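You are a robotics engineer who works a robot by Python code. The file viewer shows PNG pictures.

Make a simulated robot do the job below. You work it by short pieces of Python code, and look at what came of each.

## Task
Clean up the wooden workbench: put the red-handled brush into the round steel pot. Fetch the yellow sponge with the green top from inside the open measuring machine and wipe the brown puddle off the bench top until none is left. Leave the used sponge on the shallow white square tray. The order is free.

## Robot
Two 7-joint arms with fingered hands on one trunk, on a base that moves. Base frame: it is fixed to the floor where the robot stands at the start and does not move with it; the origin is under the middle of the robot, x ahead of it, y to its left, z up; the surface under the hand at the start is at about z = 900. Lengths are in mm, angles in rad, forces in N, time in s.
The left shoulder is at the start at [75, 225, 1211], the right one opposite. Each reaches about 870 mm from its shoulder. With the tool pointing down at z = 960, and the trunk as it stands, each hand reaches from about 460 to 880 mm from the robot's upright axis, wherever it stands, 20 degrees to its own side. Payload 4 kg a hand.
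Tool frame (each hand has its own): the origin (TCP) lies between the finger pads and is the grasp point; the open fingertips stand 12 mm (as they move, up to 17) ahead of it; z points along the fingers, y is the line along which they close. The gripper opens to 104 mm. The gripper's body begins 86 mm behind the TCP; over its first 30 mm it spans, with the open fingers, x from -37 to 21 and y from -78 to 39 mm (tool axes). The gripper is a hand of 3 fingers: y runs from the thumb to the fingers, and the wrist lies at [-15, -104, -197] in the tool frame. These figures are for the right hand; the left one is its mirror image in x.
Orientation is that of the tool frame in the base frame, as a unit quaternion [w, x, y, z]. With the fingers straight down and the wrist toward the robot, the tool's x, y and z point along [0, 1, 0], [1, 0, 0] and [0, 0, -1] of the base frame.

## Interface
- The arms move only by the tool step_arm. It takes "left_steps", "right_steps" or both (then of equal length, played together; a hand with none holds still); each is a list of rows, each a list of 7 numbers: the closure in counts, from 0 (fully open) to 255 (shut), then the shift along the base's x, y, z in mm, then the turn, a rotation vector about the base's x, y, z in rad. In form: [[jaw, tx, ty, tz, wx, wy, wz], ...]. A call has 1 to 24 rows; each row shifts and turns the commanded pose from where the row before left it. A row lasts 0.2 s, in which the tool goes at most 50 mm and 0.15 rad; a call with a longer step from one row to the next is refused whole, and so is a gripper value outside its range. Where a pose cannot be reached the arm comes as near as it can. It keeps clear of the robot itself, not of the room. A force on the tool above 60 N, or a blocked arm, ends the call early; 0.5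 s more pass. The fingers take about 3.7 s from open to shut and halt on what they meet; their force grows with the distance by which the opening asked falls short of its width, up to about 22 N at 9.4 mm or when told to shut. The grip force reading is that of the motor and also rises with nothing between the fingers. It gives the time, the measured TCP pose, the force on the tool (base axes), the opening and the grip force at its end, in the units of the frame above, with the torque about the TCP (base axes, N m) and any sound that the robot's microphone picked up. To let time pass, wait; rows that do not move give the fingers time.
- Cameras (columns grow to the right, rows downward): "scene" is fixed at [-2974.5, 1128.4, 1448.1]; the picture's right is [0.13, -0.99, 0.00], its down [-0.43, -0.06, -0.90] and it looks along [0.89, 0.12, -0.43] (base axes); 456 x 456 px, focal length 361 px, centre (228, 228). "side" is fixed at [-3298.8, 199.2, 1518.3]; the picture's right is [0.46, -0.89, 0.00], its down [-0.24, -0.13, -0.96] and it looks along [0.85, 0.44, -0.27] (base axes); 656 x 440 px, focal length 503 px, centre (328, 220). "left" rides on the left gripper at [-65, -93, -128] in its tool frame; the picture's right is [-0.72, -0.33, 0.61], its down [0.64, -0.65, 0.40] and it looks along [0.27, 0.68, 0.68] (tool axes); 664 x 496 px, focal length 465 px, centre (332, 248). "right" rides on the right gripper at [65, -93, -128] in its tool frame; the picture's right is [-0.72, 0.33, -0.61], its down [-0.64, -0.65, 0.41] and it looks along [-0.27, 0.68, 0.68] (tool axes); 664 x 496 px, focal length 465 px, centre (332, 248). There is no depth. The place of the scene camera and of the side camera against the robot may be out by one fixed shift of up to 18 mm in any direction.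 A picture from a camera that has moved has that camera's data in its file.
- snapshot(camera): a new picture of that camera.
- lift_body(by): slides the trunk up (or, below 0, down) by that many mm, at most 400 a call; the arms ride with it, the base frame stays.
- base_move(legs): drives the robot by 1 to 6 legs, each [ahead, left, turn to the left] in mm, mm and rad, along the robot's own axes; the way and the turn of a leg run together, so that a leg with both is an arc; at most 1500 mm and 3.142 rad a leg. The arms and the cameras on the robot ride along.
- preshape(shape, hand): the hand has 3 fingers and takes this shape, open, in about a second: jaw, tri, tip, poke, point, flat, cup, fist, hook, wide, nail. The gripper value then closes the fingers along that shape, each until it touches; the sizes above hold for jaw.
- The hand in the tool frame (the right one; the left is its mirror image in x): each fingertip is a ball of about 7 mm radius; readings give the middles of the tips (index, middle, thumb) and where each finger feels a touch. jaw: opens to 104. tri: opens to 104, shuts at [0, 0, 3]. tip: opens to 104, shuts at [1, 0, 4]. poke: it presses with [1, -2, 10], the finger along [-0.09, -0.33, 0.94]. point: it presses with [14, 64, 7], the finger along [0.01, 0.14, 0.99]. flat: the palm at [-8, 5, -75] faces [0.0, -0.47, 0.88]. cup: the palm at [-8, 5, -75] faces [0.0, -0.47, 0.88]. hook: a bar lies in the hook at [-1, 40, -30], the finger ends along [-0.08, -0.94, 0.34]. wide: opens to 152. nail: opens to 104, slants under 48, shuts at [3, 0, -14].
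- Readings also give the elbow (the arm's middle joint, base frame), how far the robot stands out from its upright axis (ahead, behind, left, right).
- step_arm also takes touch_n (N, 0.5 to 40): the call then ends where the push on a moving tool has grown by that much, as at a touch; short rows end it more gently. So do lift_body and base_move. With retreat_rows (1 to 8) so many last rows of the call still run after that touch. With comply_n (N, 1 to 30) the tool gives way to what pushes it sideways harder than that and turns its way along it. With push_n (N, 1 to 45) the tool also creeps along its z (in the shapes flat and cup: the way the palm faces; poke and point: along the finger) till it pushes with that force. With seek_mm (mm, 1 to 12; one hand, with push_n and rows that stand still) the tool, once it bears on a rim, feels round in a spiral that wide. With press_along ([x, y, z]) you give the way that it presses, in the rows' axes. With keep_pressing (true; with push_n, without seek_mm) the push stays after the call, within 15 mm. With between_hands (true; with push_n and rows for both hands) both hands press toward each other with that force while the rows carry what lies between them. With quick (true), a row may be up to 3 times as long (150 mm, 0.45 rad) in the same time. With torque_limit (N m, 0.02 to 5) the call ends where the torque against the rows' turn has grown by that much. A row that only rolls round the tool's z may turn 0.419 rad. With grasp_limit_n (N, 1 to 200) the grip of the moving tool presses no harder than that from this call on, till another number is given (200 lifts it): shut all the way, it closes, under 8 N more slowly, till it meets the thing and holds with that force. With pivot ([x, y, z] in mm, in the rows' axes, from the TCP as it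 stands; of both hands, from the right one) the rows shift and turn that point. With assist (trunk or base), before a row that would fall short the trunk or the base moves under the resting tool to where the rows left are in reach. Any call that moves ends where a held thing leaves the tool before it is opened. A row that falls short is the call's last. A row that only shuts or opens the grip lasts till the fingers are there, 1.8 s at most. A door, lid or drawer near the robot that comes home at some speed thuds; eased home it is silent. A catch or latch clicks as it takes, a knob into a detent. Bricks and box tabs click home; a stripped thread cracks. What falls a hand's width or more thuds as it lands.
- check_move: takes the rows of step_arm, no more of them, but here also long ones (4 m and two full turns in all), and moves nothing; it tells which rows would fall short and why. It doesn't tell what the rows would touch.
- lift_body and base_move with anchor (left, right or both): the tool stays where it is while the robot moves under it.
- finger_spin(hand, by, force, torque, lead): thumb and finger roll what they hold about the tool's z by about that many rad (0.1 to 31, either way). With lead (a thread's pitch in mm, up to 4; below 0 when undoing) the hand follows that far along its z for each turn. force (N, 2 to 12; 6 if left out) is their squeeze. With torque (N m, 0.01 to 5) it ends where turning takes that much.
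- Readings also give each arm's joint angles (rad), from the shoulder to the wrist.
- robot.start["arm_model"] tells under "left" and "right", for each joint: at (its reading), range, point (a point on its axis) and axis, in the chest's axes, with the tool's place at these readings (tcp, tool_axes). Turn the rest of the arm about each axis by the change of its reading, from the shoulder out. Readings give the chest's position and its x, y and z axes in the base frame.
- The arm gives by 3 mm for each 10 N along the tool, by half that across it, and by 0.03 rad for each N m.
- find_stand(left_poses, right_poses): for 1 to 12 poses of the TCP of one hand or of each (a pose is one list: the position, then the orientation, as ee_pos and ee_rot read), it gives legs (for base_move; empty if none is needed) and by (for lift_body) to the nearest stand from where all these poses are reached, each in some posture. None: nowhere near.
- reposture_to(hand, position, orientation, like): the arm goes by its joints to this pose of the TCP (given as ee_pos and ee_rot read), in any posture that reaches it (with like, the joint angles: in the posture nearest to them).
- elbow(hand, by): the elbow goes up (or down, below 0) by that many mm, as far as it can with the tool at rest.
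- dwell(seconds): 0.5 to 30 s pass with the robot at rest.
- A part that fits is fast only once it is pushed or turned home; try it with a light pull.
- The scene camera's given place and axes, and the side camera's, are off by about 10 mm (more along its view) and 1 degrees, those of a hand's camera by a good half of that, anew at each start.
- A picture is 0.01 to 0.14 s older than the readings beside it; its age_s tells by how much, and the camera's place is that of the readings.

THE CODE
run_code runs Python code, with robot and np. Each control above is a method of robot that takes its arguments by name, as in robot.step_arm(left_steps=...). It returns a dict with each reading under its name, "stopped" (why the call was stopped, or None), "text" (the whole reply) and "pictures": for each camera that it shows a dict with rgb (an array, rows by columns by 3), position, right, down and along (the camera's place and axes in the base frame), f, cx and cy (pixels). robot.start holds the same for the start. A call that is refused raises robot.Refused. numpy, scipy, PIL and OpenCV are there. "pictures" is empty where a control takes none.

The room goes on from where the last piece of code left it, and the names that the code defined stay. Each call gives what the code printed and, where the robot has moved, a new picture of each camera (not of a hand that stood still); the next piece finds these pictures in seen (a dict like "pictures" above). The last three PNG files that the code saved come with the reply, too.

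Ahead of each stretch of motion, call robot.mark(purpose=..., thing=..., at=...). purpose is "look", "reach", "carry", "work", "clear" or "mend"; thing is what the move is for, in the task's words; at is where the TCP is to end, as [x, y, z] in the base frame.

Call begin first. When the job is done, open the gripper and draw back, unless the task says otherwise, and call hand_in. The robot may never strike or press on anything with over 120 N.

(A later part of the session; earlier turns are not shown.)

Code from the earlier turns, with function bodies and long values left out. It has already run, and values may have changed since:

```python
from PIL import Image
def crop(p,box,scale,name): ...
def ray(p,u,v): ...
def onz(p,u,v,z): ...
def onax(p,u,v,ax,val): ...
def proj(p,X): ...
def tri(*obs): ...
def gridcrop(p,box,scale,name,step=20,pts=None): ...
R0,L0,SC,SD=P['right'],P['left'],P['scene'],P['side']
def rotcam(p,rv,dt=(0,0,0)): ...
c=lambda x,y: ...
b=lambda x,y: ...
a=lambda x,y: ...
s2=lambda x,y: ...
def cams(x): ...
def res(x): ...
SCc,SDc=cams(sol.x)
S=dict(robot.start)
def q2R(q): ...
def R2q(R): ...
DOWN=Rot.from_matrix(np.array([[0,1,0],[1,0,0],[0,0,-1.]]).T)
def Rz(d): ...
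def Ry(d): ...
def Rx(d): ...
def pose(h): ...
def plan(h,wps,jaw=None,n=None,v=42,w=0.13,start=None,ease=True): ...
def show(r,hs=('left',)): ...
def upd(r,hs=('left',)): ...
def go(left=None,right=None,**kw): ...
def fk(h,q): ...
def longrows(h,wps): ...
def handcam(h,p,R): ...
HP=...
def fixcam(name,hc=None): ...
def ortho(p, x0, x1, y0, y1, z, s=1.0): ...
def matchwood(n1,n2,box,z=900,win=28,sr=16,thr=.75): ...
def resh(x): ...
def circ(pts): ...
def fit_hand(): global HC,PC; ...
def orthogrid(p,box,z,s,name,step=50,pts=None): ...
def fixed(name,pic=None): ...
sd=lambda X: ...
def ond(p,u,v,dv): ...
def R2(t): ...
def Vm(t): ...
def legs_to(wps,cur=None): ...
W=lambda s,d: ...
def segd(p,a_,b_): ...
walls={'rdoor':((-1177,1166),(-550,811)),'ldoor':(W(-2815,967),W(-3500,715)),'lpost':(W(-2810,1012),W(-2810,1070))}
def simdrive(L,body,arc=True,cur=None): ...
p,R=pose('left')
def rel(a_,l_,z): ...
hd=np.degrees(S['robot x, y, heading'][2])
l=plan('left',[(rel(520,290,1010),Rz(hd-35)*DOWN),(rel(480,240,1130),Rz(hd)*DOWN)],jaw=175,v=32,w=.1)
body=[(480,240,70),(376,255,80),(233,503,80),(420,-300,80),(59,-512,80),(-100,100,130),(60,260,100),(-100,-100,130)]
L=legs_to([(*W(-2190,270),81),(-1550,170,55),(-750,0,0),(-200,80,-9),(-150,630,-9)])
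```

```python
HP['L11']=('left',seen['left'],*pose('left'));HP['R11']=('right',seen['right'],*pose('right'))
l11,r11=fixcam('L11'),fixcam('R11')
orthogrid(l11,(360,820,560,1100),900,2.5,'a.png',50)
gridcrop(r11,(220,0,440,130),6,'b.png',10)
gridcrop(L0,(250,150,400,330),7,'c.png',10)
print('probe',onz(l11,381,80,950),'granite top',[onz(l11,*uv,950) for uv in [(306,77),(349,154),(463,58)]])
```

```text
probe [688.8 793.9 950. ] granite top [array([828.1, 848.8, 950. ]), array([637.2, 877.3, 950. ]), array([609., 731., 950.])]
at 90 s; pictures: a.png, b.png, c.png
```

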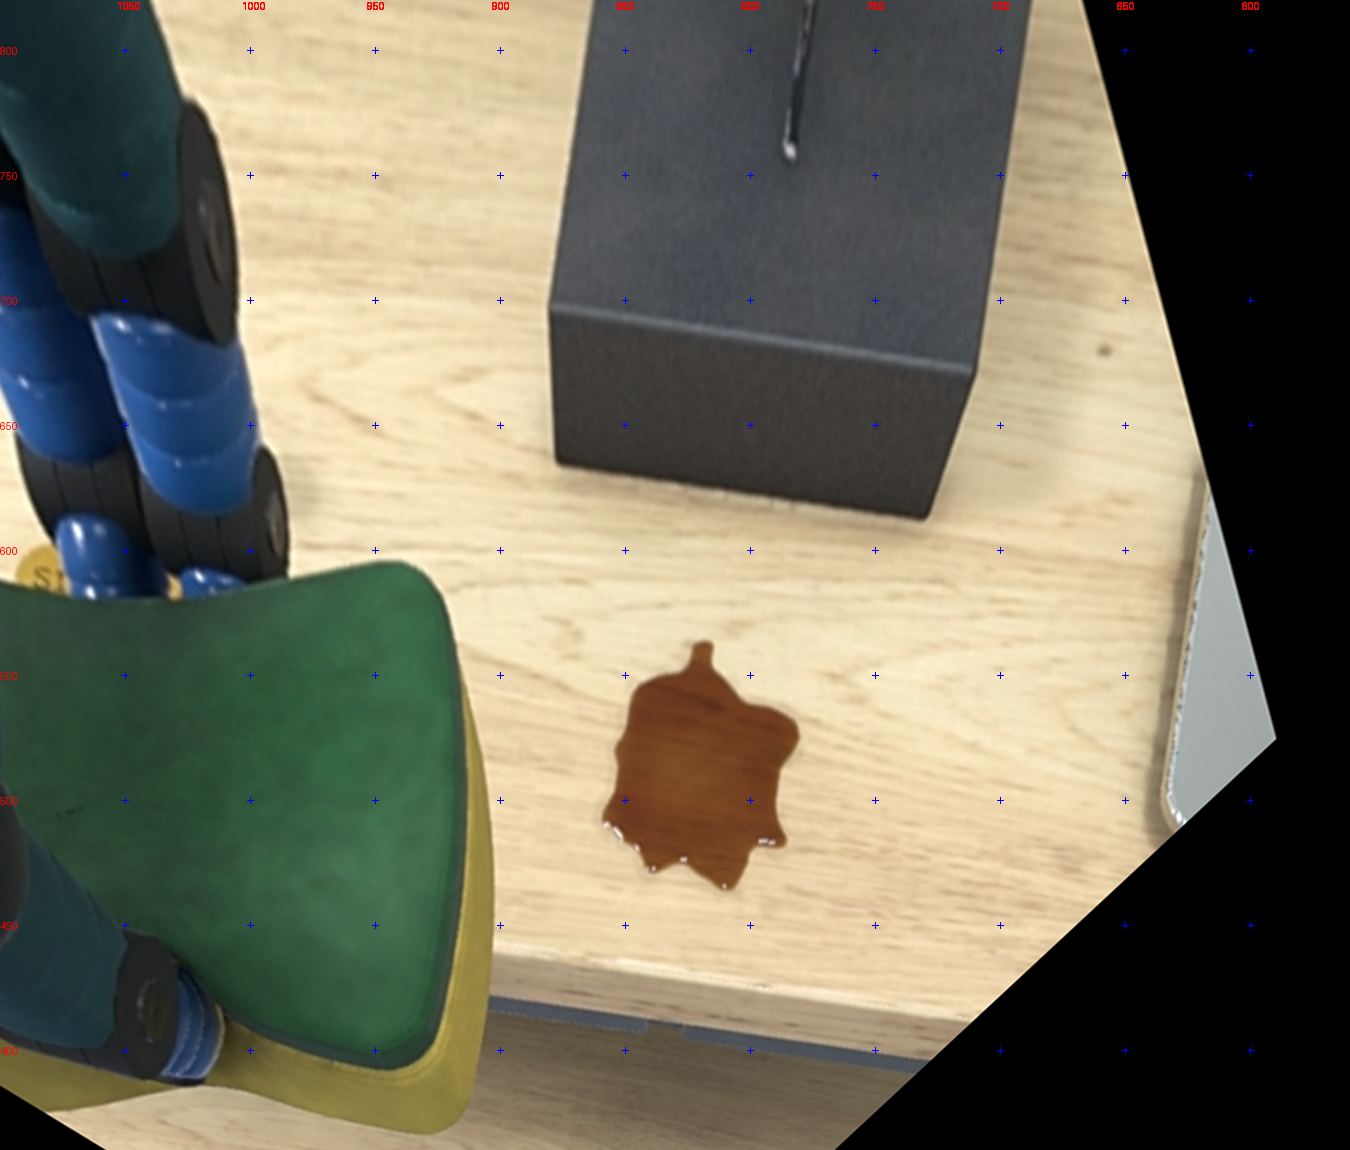

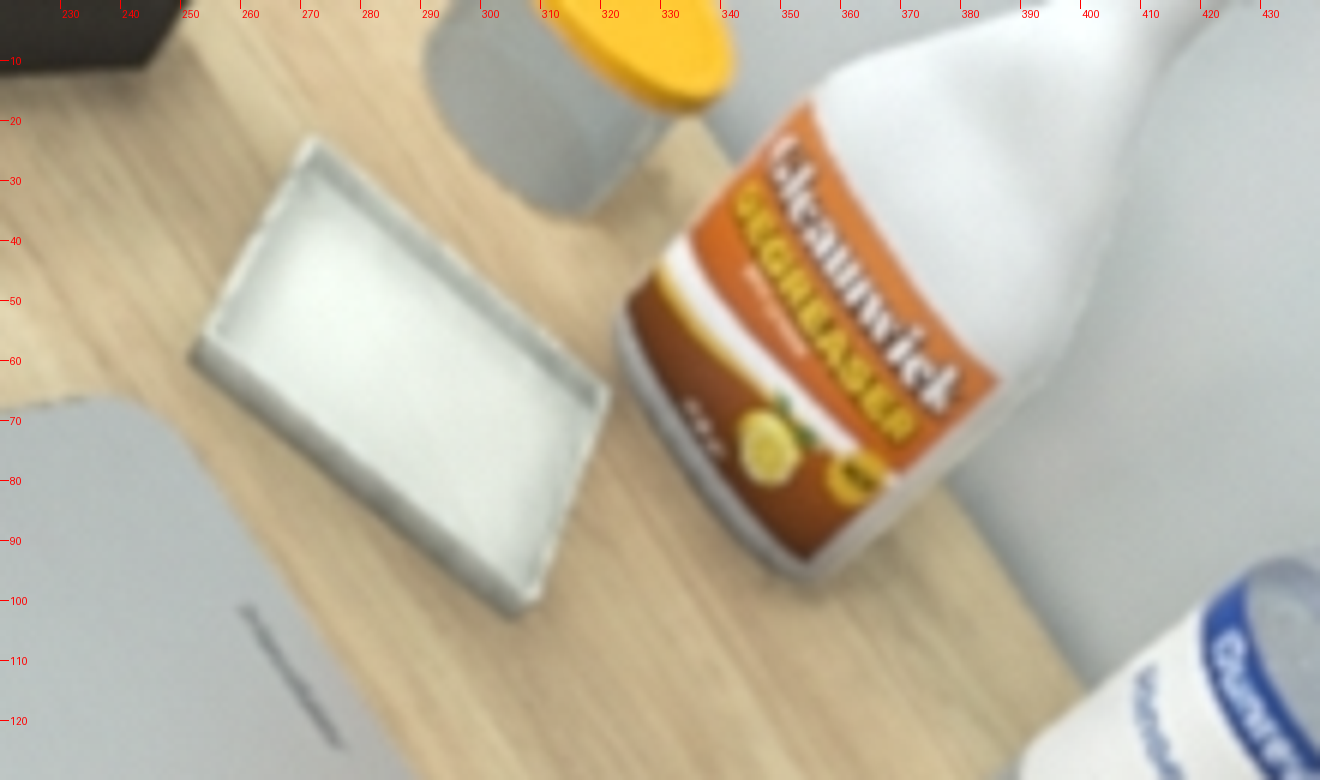

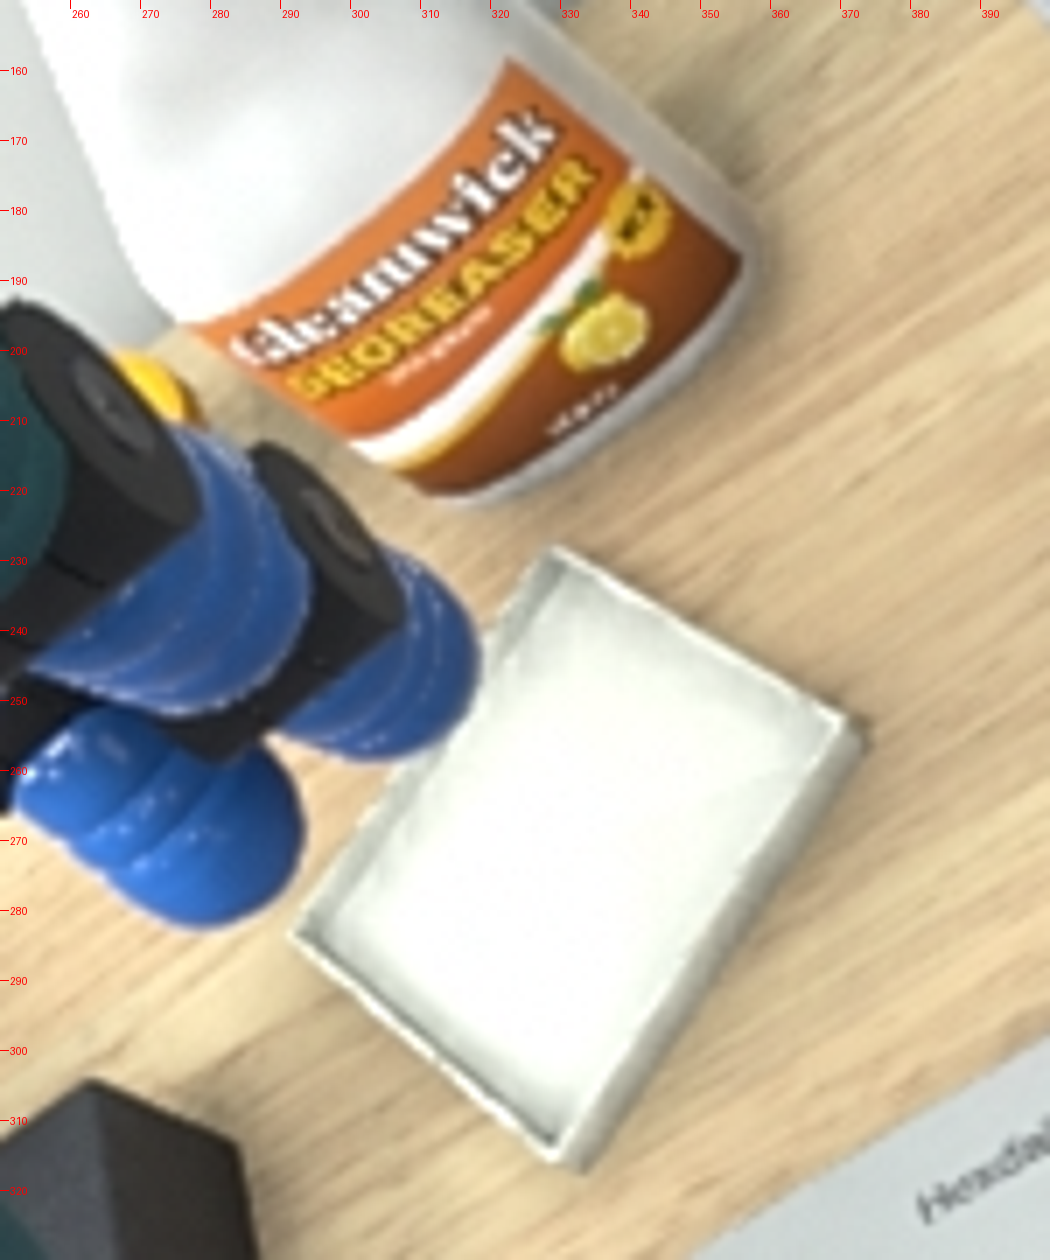

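```python
cl=lambda x,y:(250+x/7,150+y/7); cr=lambda x,y:(220+x/6,y/6)
tr={'tr_fr':(cl(552,543),cr(613,387)),'tr_nr':(cl(853,718),cr(536,603)),'tr_nl':(cl(558,1165),cr(196,335)),'tr_fl':(cl(285,935),cr(311,132)),
    'lab_tr':(cl(508,57),cr(1000,381)),'lab_br':(cl(742,260),cr(806,562)),'lab_tl':(cl(180,326),cr(810,97))}
for k,(pa,pb) in tr.items():
    print(k,*tri((fixcam('L0'),*pa),(r11,*pb)),onz(fixcam('L0'),*pa,914),onz(r11,*pb,914))
print('bottle front',[onz(r11,*cr(*uv),900) for uv in [(615,330),(690,480),(800,590)]],'jar',onz(r11,*cr(480,180),900))
nb=np.array([np.cos(np.radians(-8.5)),np.sin(np.radians(-8.5)),0]);eb=np.array([-nb[1],nb[0],0])
bl=lambda X:np.array([X@nb,X@eb,X[2]])
B=lambda d,l_,z:d*nb+l_*eb+np.array([0,0,z])
o2w=lambda u,v:np.array([820-v/2.5,1100-u/2.5,900])
for nm,uv in [('edge',(500,950)),('edge',(970,1018)),('gran',(557,463)),('gran',(927,519)),('far',(703,640)),('near',(728,890)),('near2',(650,873)),('left',(602,820)),('right',(800,737)),('right2',(787,843)),('scale',(1160,800)),('scale',(1203,490))]: print(nm,bl(o2w(*uv)))
print('robot',bl(np.r_[S['robot x, y, heading'][:2],0]))
print('brass',[bl(onz(SDc,*uv,900)) for uv in [(470,160.5),(465,159.5)]],[bl(onz(SCc,*uv,900)) for uv in [(296,120.5),(290,120)]])
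# sponge outline in tool frame
h,p_,pos,R=HP['L11']
def intool(cam,uv,z):
    o,d=ray(cam,*uv);o=R.inv().apply(o-pos);d=R.inv().apply(d);return o+d*((z-o[2])/d[2])
print([intool(l11,uv,-10) for uv in [(352,234),(372,235),(425,295),(458,355),(448,378),(305,295),(258,334),(244,465)]],[intool(l11,uv,19) for uv in [(490,365),(483,393),(400,440)]])
```

```text
tr_fr [863.3 560.2 920.5] [0.1, 0.1] [870.5 562.7 914. ] [874.7 562.  914. ]
tr_nr [767.6 520.6 915.3] [0.2, 0.2] [768.9 521.2 914. ] [769.4 520.6 914. ]
tr_nl [730.9 625.4 910.5] [0.4, 0.4] [728.3 624.1 914. ] [725.6 623.5 914. ]
tr_fl [831.  664.4 914.7] [0.8, 0.8] [832.4 665.8 914. ] [831.4 663.9 914. ]
lab_tr [ 897.3  487.6 1001.2] [0.9, 0.9] [1019.8  512.2  914. ] [1091.6  499.1  914. ]
lab_br [893.  487.3 918.5] [0.7, 0.7] [898.6 489.  914. ] [900.5 487.1 914. ]
lab_tl [ 906.2  582.8 1004. ] [1.1, 1.1] [1035.8  630.   914. ] [1109.9  618.6  914. ]
bottle front [array([922. , 581.1, 900. ]), array([900.6, 529.7, 900. ]), array([911.7, 482.8, 900. ])] jar [914.1 640.2 900. ]
edge [302.1 955.2 900. ]
edge [303.  765.2 900. ]
gran [498.2 961.4 900. ]
gran [497.9 811.7 900. ]
far [436.8 893.2 900. ]
near [339.4 868.5 900. ]
near2 [341.5 900.4 900. ]
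left [359.6 922.5 900. ]
right [404.1 849.1 900. ]
right2 [361.4 847.9 900. ]
scale [400.5 702.9 900. ]
scale [525.7 704.2 900. ]
robot [-290.7  690.8    0. ]
brass [array([ 431.3, 1077.8,  900. ]), array([ 455.5, 1126.9,  900. ])] [array([ 411.6, 1078.9,  900. ]), array([ 426.9, 1137.2,  900. ])]
[array([-30. ,  31.8, -10. ]), array([-36.7,  24.4, -10. ]), array([-41.4, -10.8, -10. ]), array([-40.1, -33.6, -10. ]), array([-34.1, -37.4, -10. ]), array([ -0.8,  23.7, -10. ]), array([ 26.3,  24.5, -10. ]), array([ 47.8, -19.6, -10. ])] [array([-40.7, -29.2,  19. ]), array([-33.6, -35.5,  19. ]), array([  0.9, -32.6,  19. ])]
at 90 s; pictures: none, as the robot has not moved
```

```python
Rw=Rz(-8.5)*DOWN
robot.mark(purpose='carry',thing='yellow sponge with the green top',at=B(367,970,917).tolist())
l=plan('left',[(B(345,968,990),Rw),(B(367,970,930),Rw)],v=32)
print(robot.check_move(left_steps=longrows('left',[(B(367,970,917),Rw),(B(367,790,917),Rw),(B(420,790,917),Rw),(B(420,970,917),Rw)]))['text'])
r=go(l)
HP['L12']=('left',robot.snapshot(camera='left')['pictures']['left'],*pose('left'))
r=go([[175,0,0,-1.5,0,0,0]]*10,touch_n=3)
orthogrid(fixcam('L12'),(380,680,600,1050),900,3,'a.png',50)
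```

```text
every row is in reach
left fingertips at the last pose, as now bent (base frame): [[584.0, 887.0, 912.0], [587.0, 905.0, 912.0], [531.0, 902.0, 913.0]]
t 93.1 stopped: None base [-185.4, 725.9, -0.094] chest [-181.9, 724.1, 1210.3] out [731.0, 340.0, 512.0, 594.0]
left {'ee_pos': [505.3, 906.2, 931.6], 'ee_rot': [-0.001, 0.757, 0.654, 0.002], 'wrist_force': [-0.7, -0.3, -0.5], 'wrist_torque': [0.0, -0.03, 0.0], 'gripper_width': 33.8, 'finger_force': 1.9, 'shape': 'jaw', 'fingertips': [[-7.1, 25.5, 4.8], [11.1, 27.2, 5.1], [0.2, -28.0, 3.5]], 'joint angles': [0.747, 0.878, -0.614, 1.604, 0.763, -1.215, 0.616], 'elbow': [145.6, 1127.7, 1086.6]}
{"left joints allow a turn about the tool's z of": [1.745, -2.269]}
t 95.3 stopped: stopped in row 9 (left hand): the force on the tool changed by as much as was asked; the commanded pose now lies on the row's line, as far along as the tool got base [-185.4, 725.9, -0.094] chest [-182.3, 723.9, 1210.3] out [732.0, 340.0, 510.0, 595.0]
left {'ee_pos': [506.0, 905.6, 921.6], 'ee_rot': [-0.001, 0.757, 0.654, 0.002], 'wrist_force': [-0.6, 0.1, 1.6], 'wrist_torque': [0.02, 0.04, 0.0], 'gripper_width': 33.8, 'finger_force': 2.6, 'shape': 'jaw', 'fingertips': [[-7.1, 25.5, 4.8], [11.1, 27.2, 5.1], [0.9, -28.2, 4.2]], 'joint angles': [0.738, 0.866, -0.621, 1.59, 0.749, -1.196, 0.614], 'elbow': [143.8, 1126.0, 1082.6]}
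{"left joints allow a turn about the tool's z of": [1.745, -2.269], 'stopped in row 9 (left hand)': "the force on the tool changed by as much as was asked; the commanded pose now lies on the row's line, as far along as the tool got"}
at 95 s; pictures: scene, left, side, a.png
```

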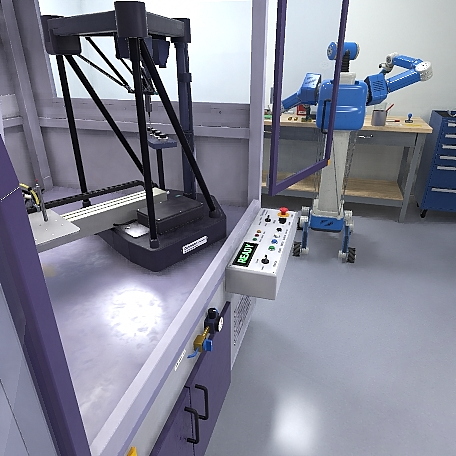

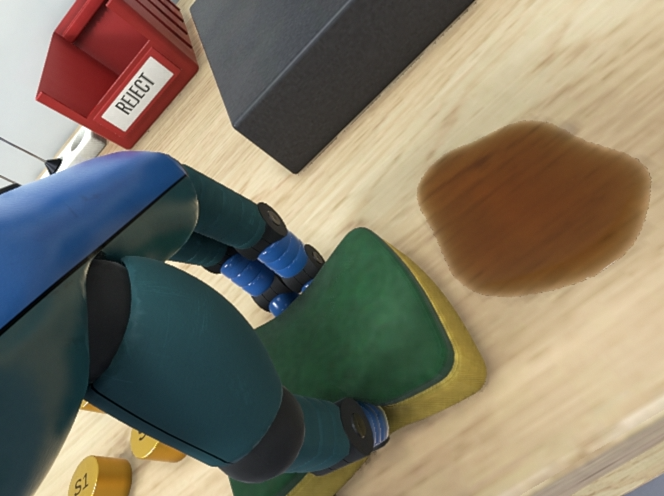

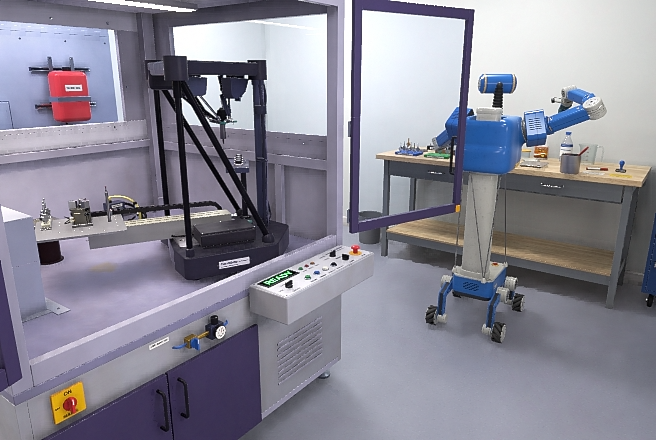

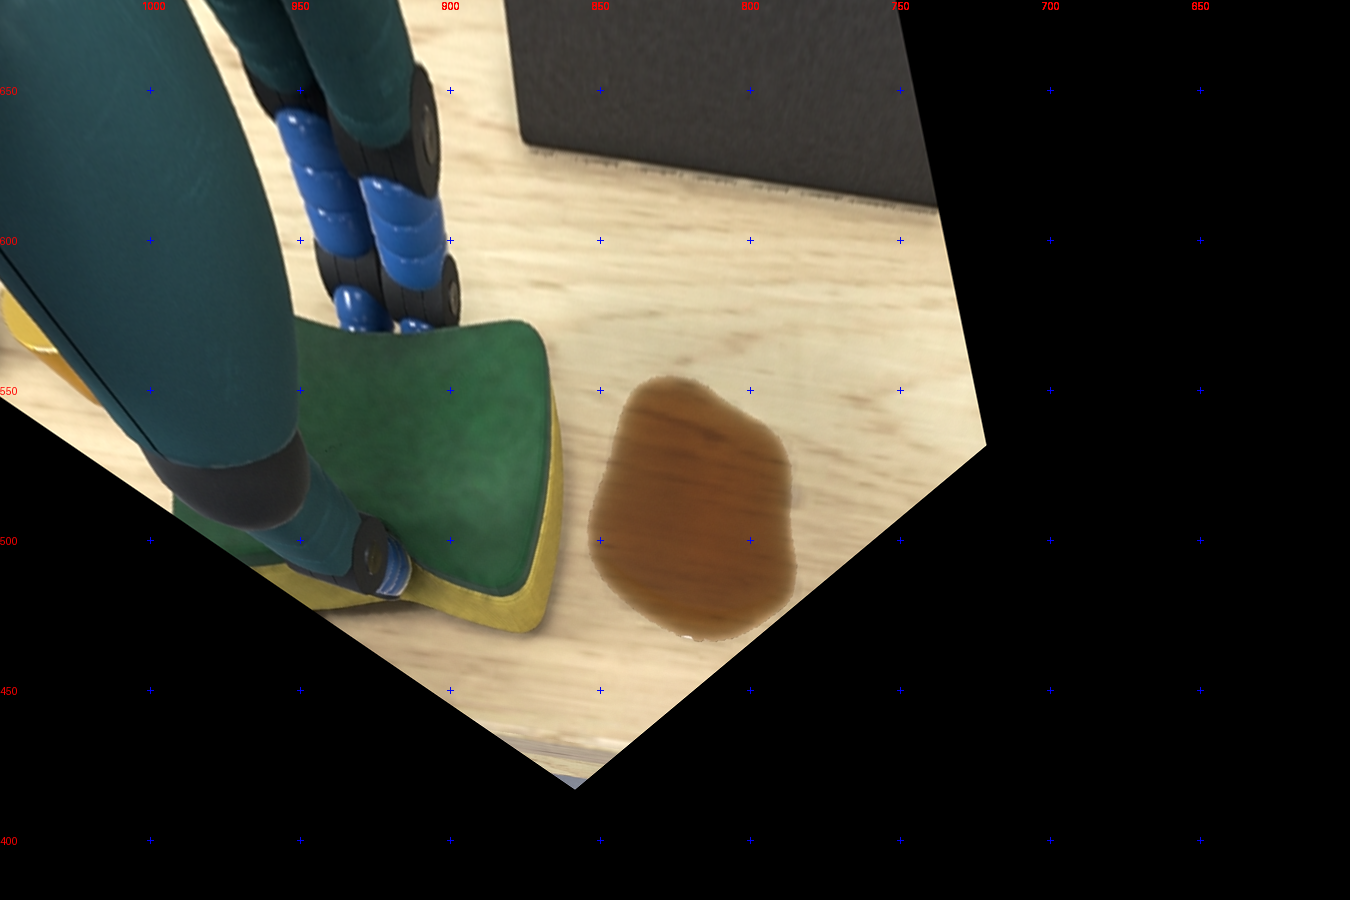

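```python
robot.mark(purpose='work',thing='brown puddle',at=B(367,815,919).tolist())
row=lambda dd,dl,dz=0,j=175:[j]+[float(x) for x in B(dd,dl,dz)]+[0,0,0]
r=go([row(0,-3,-2)]+[row(0,-9.5)]*16)
sn=robot.snapshot(camera='right');gridcrop(sn['pictures']['right'],(0,0,330,240),3,'b.png',20)
```

```text
t 99.2 stopped: None base [-185.4, 725.9, -0.094] chest [-182.8, 723.8, 1211.8] out [723.0, 340.0, 421.0, 595.0]
left {'ee_pos': [482.4, 755.5, 920.4], 'ee_rot': [-0.002, 0.757, 0.654, 0.003], 'wrist_force': [-0.1, 3.0, 2.5], 'wrist_torque': [0.02, 0.04, 0.01], 'gripper_width': 33.4, 'finger_force': 2.1, 'shape': 'jaw', 'fingertips': [[-7.1, 25.5, 4.8], [11.1, 27.2, 5.1], [1.7, -26.4, 3.6]], 'joint angles': [0.864, 0.576, -0.747, 1.583, 0.531, -1.37, 0.838], 'elbow': [186.4, 1032.5, 1062.3]}
{"left joints allow a turn about the tool's z of": [1.92, -1.92]}
at 99 s; pictures: scene, left, side, b.png
```

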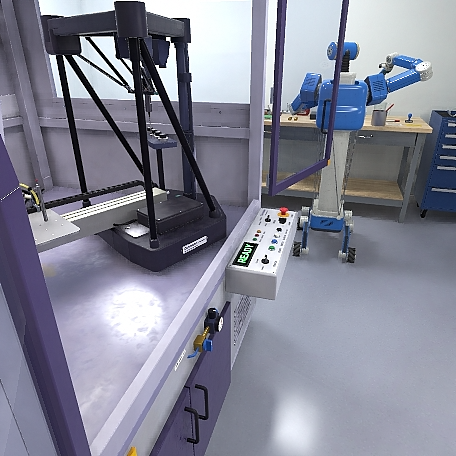

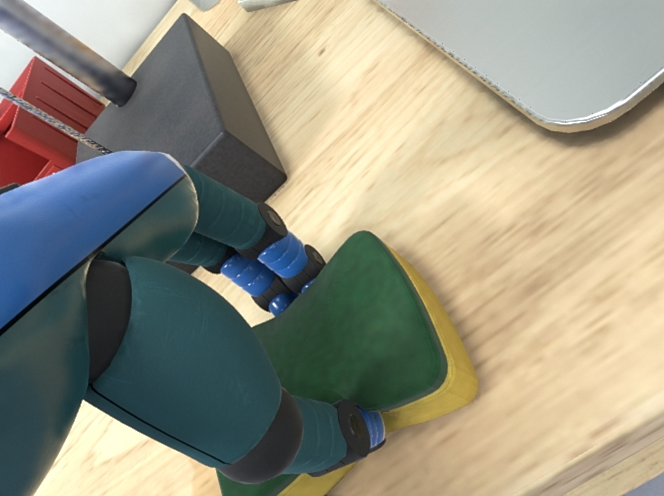

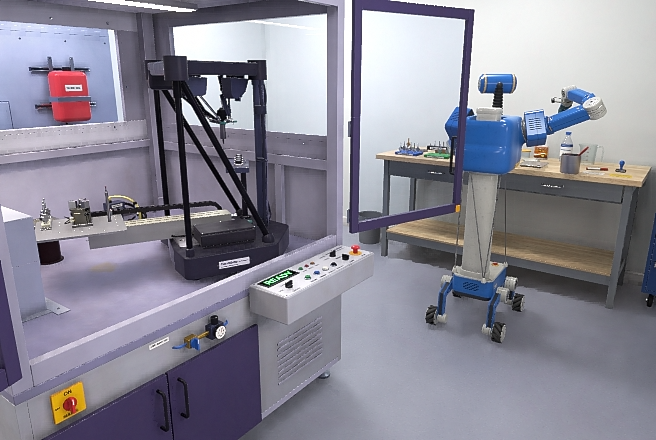

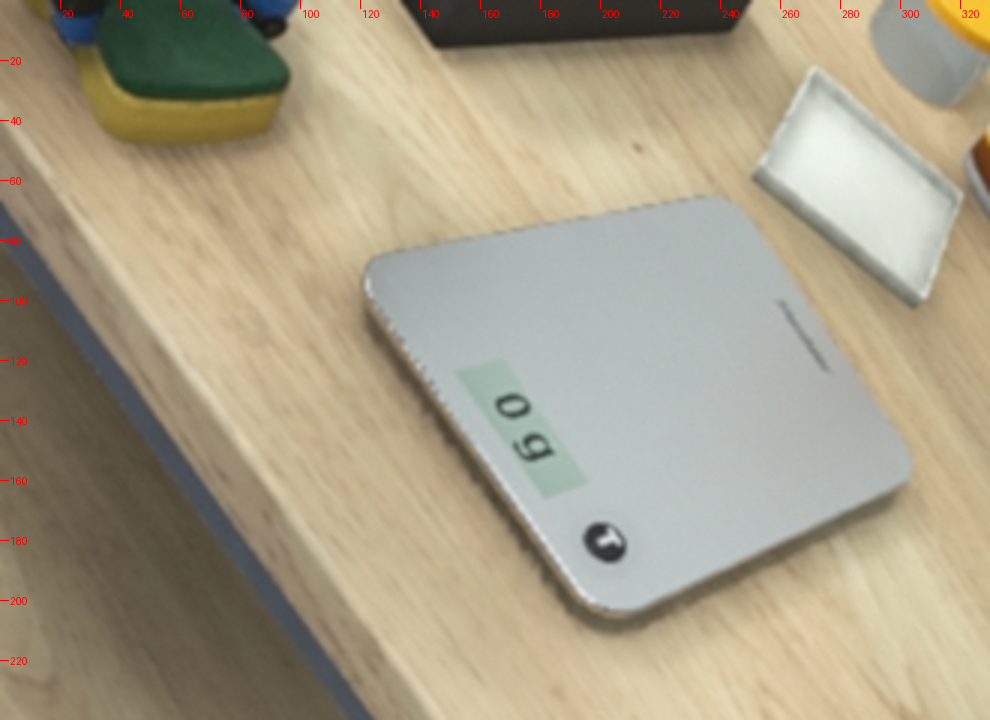

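```python
robot.mark(purpose='work',thing='brown puddle',at=B(412,972,919).tolist())
r=go([row(7,-3),row(10,-2,-.5),row(10,0,-.5),row(10,3),row(8,7)]+[row(0,9.5)]*16)
HP['L13']=('left',robot.snapshot(camera='left')['pictures']['left'],*pose('left'))
orthogrid(fixcam('L13'),(380,680,600,1050),900,3,'a.png',50)
```

```text
t 103.9 stopped: None base [-185.4, 725.9, -0.094] chest [-181.4, 722.7, 1209.8] out [775.0, 340.0, 481.0, 595.0]
left {'ee_pos': [549.1, 899.8, 918.9], 'ee_rot': [0.002, 0.756, 0.654, -0.002], 'wrist_force': [-1.2, -1.9, 3.4], 'wrist_torque': [0.01, 0.04, 0.0], 'gripper_width': 33.6, 'finger_force': 2.5, 'shape': 'jaw', 'fingertips': [[-6.5, 25.1, 4.8], [11.6, 24.7, 4.6], [-1.1, -28.2, 3.8]], 'joint angles': [0.831, 0.78, -0.637, 1.374, 0.771, -1.14, 0.518], 'elbow': [168.4, 1093.9, 1086.3]}
{"left joints allow a turn about the tool's z of": [1.222, -1.745]}
at 104 s; pictures: scene, left, side, a.png
```

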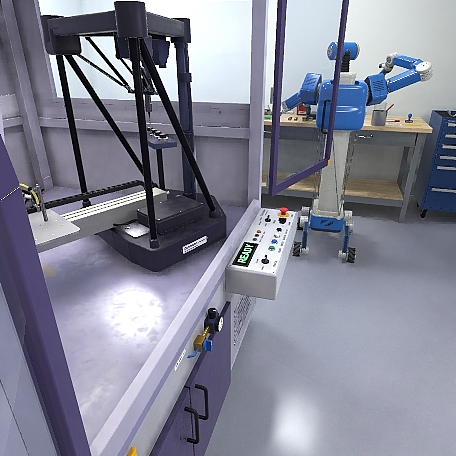

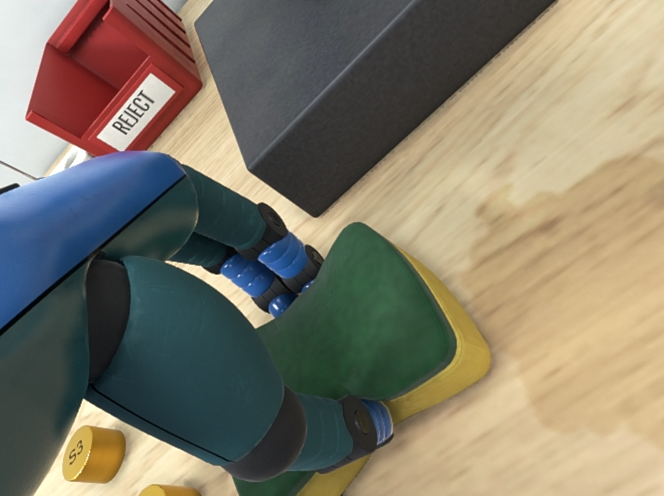

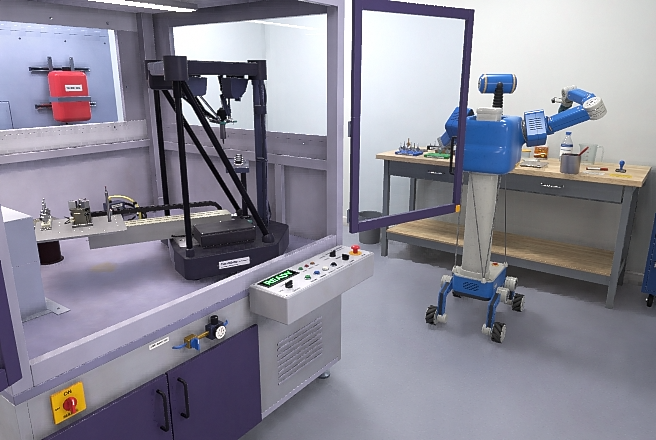

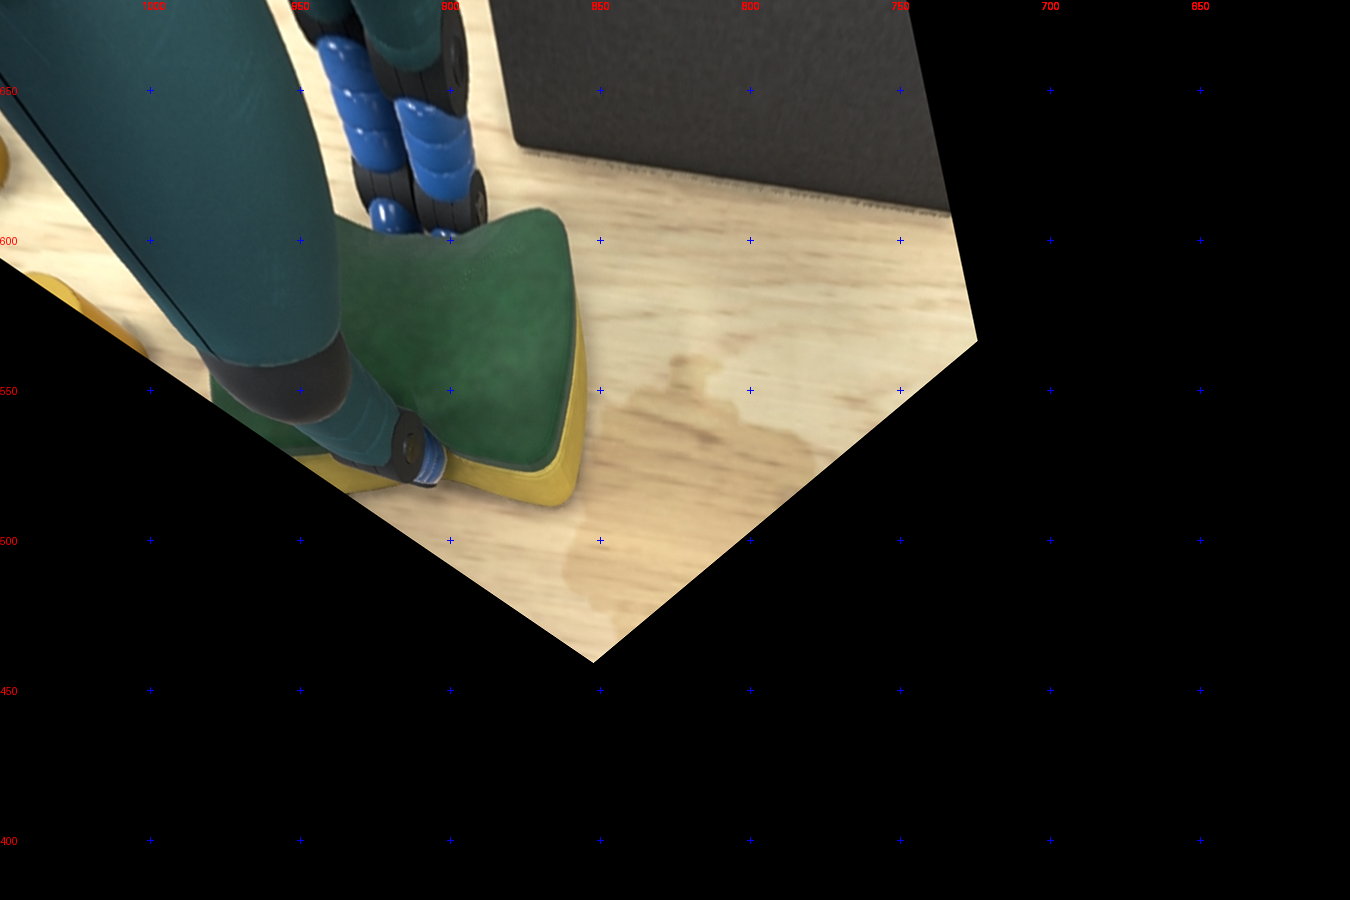

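```python
robot.mark(purpose='work',thing='brown puddle',at=B(362,975,917).tolist())
r=go([row(3,-5,-1),row(3,-10,-.5)]+[row(0,-11)]*12+[row(-6,-8),row(-10,-3),row(-11,0),row(-11,0),row(-10,3),row(-8,8)])
r=go([row(0,11)]*13+[row(0,7)])
HP['L14']=('left',robot.snapshot(camera='left')['pictures']['left'],*pose('left'))
orthogrid(fixcam('L14'),(380,680,600,1050),900,3,'a.png',50)
```

```text
t 108.2 stopped: None base [-185.4, 725.9, -0.096] chest [-181.2, 722.7, 1209.7] out [720.0, 340.0, 432.0, 595.0]
left {'ee_pos': [480.1, 763.7, 919.3], 'ee_rot': [0.002, 0.756, 0.654, 0.0], 'wrist_force': [1.3, -1.2, 2.4], 'wrist_torque': [-0.01, 0.01, 0.03], 'gripper_width': 33.9, 'finger_force': 4.0, 'shape': 'jaw', 'fingertips': [[-5.8, 25.9, 5.6], [10.8, 25.9, 4.1], [0.6, -26.1, 2.6]], 'joint angles': [0.85, 0.609, -0.747, 1.611, 0.55, -1.356, 0.843], 'elbow': [182.3, 1045.4, 1058.6]}
{"left joints allow a turn about the tool's z of": [1.92, -1.92]}
t 111.4 stopped: None base [-185.4, 725.9, -0.094] chest [-181.5, 722.8, 1210.1] out [727.0, 340.0, 513.0, 595.0]
left {'ee_pos': [500.8, 910.5, 918.3], 'ee_rot': [0.002, 0.756, 0.654, -0.002], 'wrist_force': [-0.6, -2.4, 3.4], 'wrist_torque': [-0.02, 0.05, -0.01], 'gripper_width': 34.1, 'finger_force': 3.8, 'shape': 'jaw', 'fingertips': [[-6.2, 25.2, 4.7], [11.6, 25.3, 3.9], [-1.4, -26.2, 4.7]], 'joint angles': [0.717, 0.88, -0.611, 1.602, 0.759, -1.185, 0.609], 'elbow': [141.6, 1129.9, 1079.0]}
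{"left joints allow a turn about the tool's z of": [1.745, -2.269]}
at 111 s; pictures: scene, left, side, a.png
```

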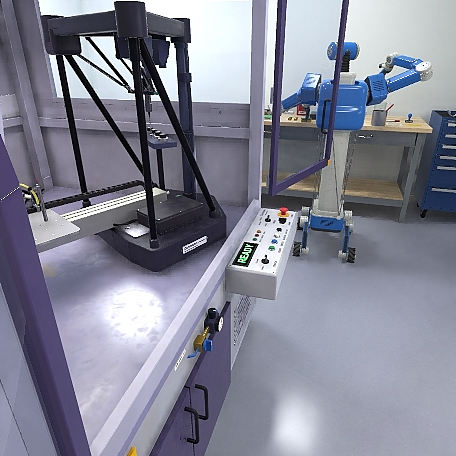

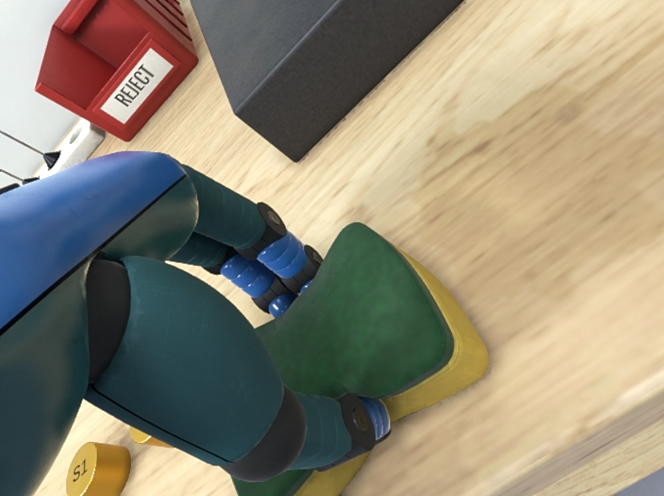

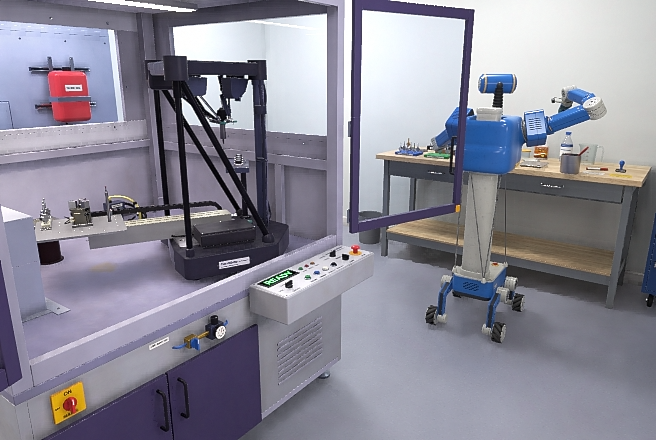

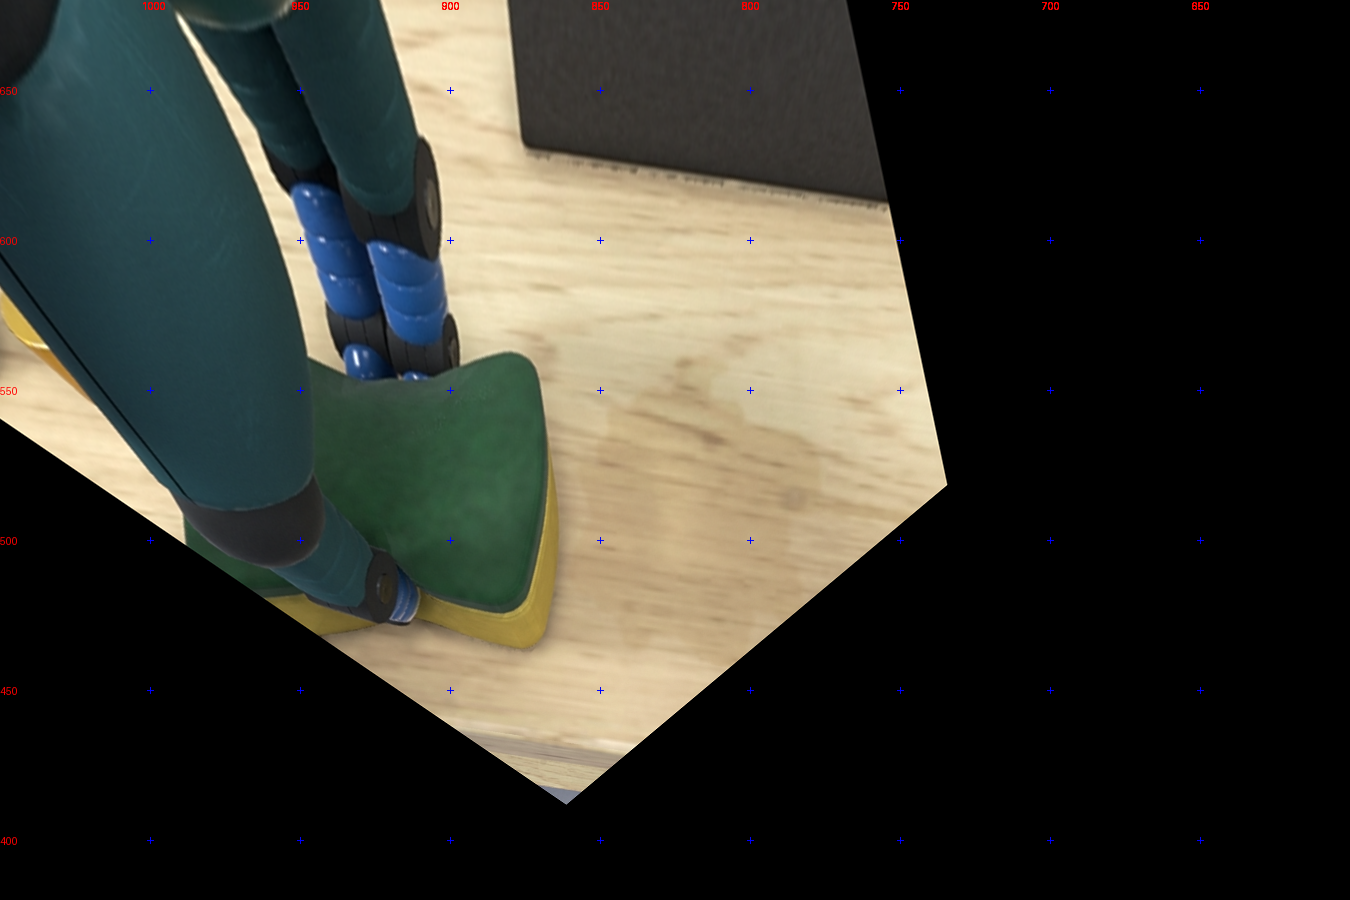

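```python
def avgsnap(cam,n=4):
    ps=[robot.snapshot(camera=cam)['pictures'][cam] for _ in range(n)]
    q=dict(ps[0]);q['rgb']=np.mean([x['rgb'].astype('f4') for x in ps],0).round().astype('u1');return q
def enh(im,k=3):
    f=im.astype('f4');m=np.median(f[f.sum(-1)>400],0);return np.clip((f-m)*k+150,0,255).astype('u1')
HP['La']=('left',avgsnap('left'),*pose('left'))
r=upd(robot.dwell(seconds=8))
HP['Lb']=('left',avgsnap('left'),*pose('left'))
box=(430,600,730,880)
ims=[ortho(fixcam(n),*box,900,3) for n in('L13','La','Lb')]
Image.fromarray(np.vstack([np.hstack(ims),np.hstack([enh(i) for i in ims])])).save('a.png')
```

```text
t 119.4 stopped: None base [-185.4, 725.9, -0.094] chest [-181.5, 722.7, 1210.1] out [728.0, 340.0, 513.0, 595.0]
left {'ee_pos': [501.2, 910.7, 918.0], 'ee_rot': [0.001, 0.756, 0.654, -0.002], 'wrist_force': [-0.8, -2.1, 2.8], 'mean force': [-0.63, -1.61, 3.01], 'wrist_torque': [0.0, 0.01, 0.01], 'gripper_width': 34.4, 'finger_force': 5.4, 'shape': 'jaw', 'fingertips': [[-6.6, 24.3, 4.2], [11.6, 25.3, 3.9], [-0.8, -24.9, 3.5]], 'joint angles': [0.717, 0.878, -0.611, 1.599, 0.759, -1.185, 0.609], 'elbow': [141.5, 1130.7, 1079.5]}
at 119 s; pictures: scene, side, a.png
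```

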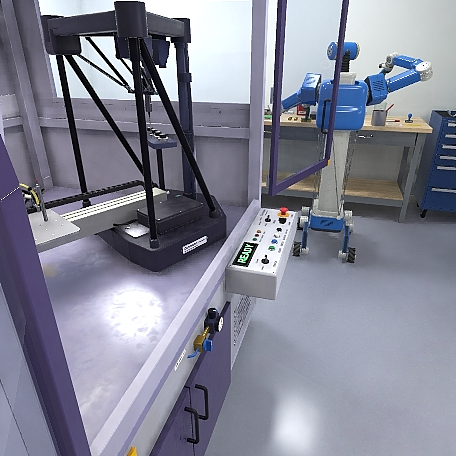

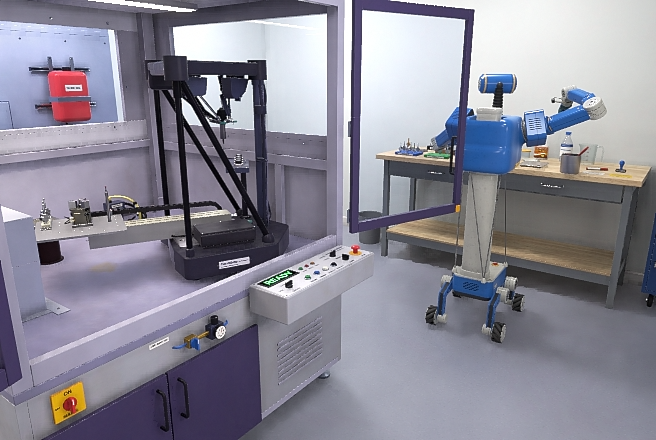

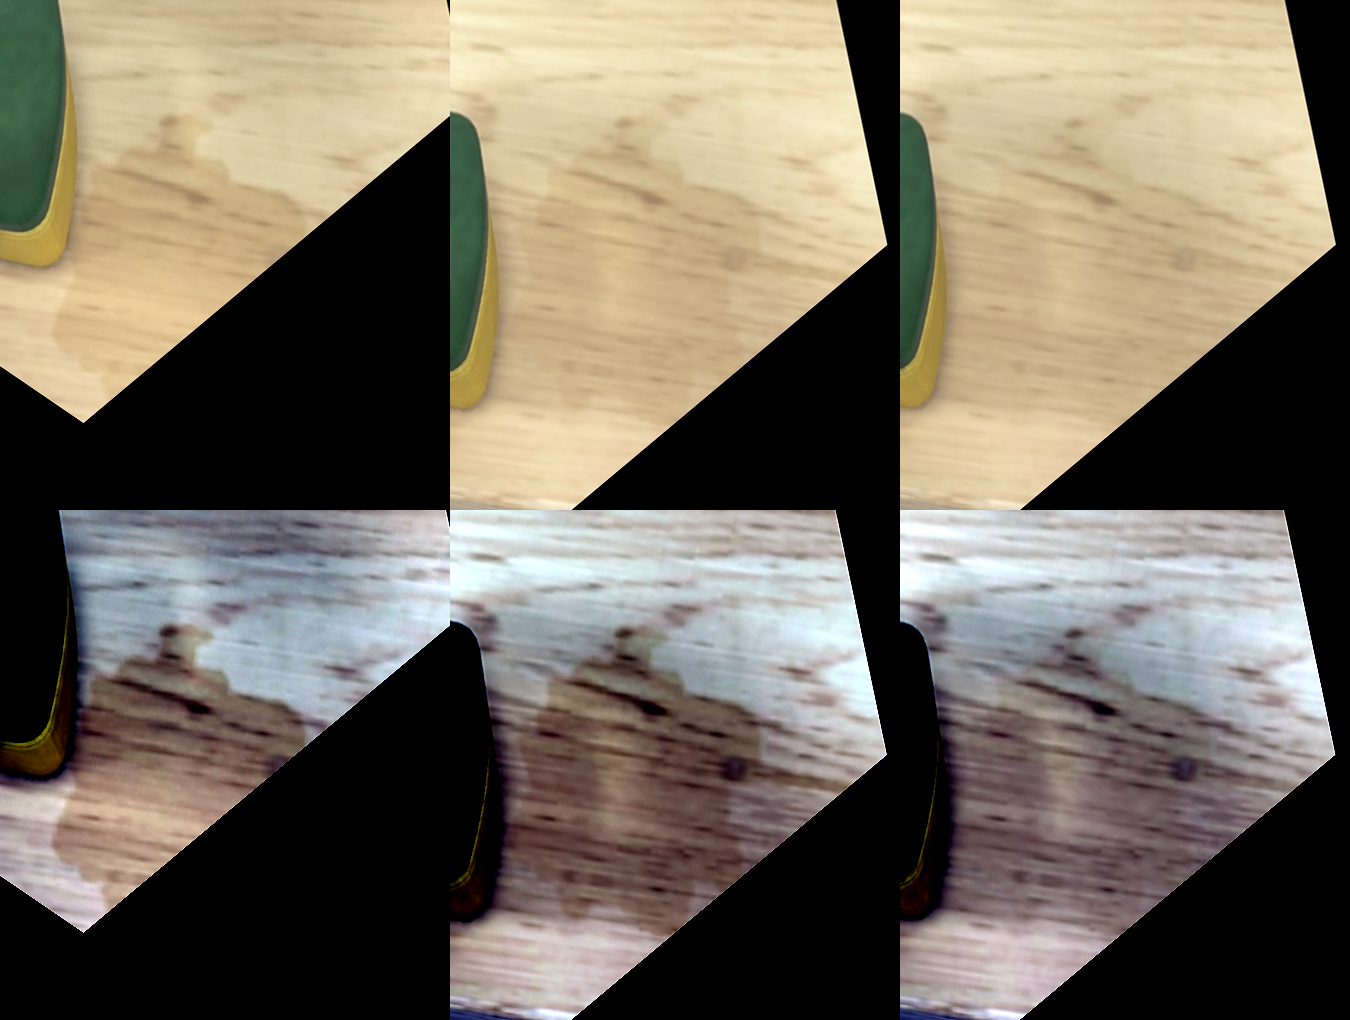

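```python
TRAY=np.array([800,593,0.]);Rtr=Rz(21.7)*DOWN
robot.mark(purpose='carry',thing='used sponge',at=[803,588,923])
r=go(plan('left',[(B(360,975,960),Rw),(B(355,965,1050),Rw)],v=28))
HP['L15']=('left',avgsnap('left'),*pose('left'))
orthogrid(fixcam('L15'),(380,680,600,1050),900,3,'a.png',50)
print(robot.find_stand(left_poses=[[803,588,923]+R2q(Rtr),[803,588,1000]+R2q(Rtr)])['text'])
```

```text
t 121.0 stopped: None base [-185.4, 725.9, -0.094] chest [-179.5, 724.1, 1210.9] out [722.0, 340.0, 519.0, 594.0]
left {'ee_pos': [495.5, 903.4, 1049.4], 'ee_rot': [-0.002, 0.758, 0.652, -0.002], 'wrist_force': [0.3, -0.5, -0.6], 'wrist_torque': [-0.01, 0.01, -0.03], 'gripper_width': 34.1, 'finger_force': 2.9, 'shape': 'jaw', 'fingertips': [[-6.6, 24.3, 4.2], [11.6, 25.3, 3.9], [0.1, -26.3, 3.3]], 'joint angles': [0.895, 0.946, -0.518, 1.686, 0.911, -1.438, 0.604], 'elbow': [163.7, 1130.0, 1135.4]}
{"left joints allow a turn about the tool's z of": [1.92, -2.443]}
legs: [[300.0, -75.0, 0.0], [0.0, 0.0, -0.262]]
by: 0.0
at 121 s; pictures: scene, left, side, a.png
```

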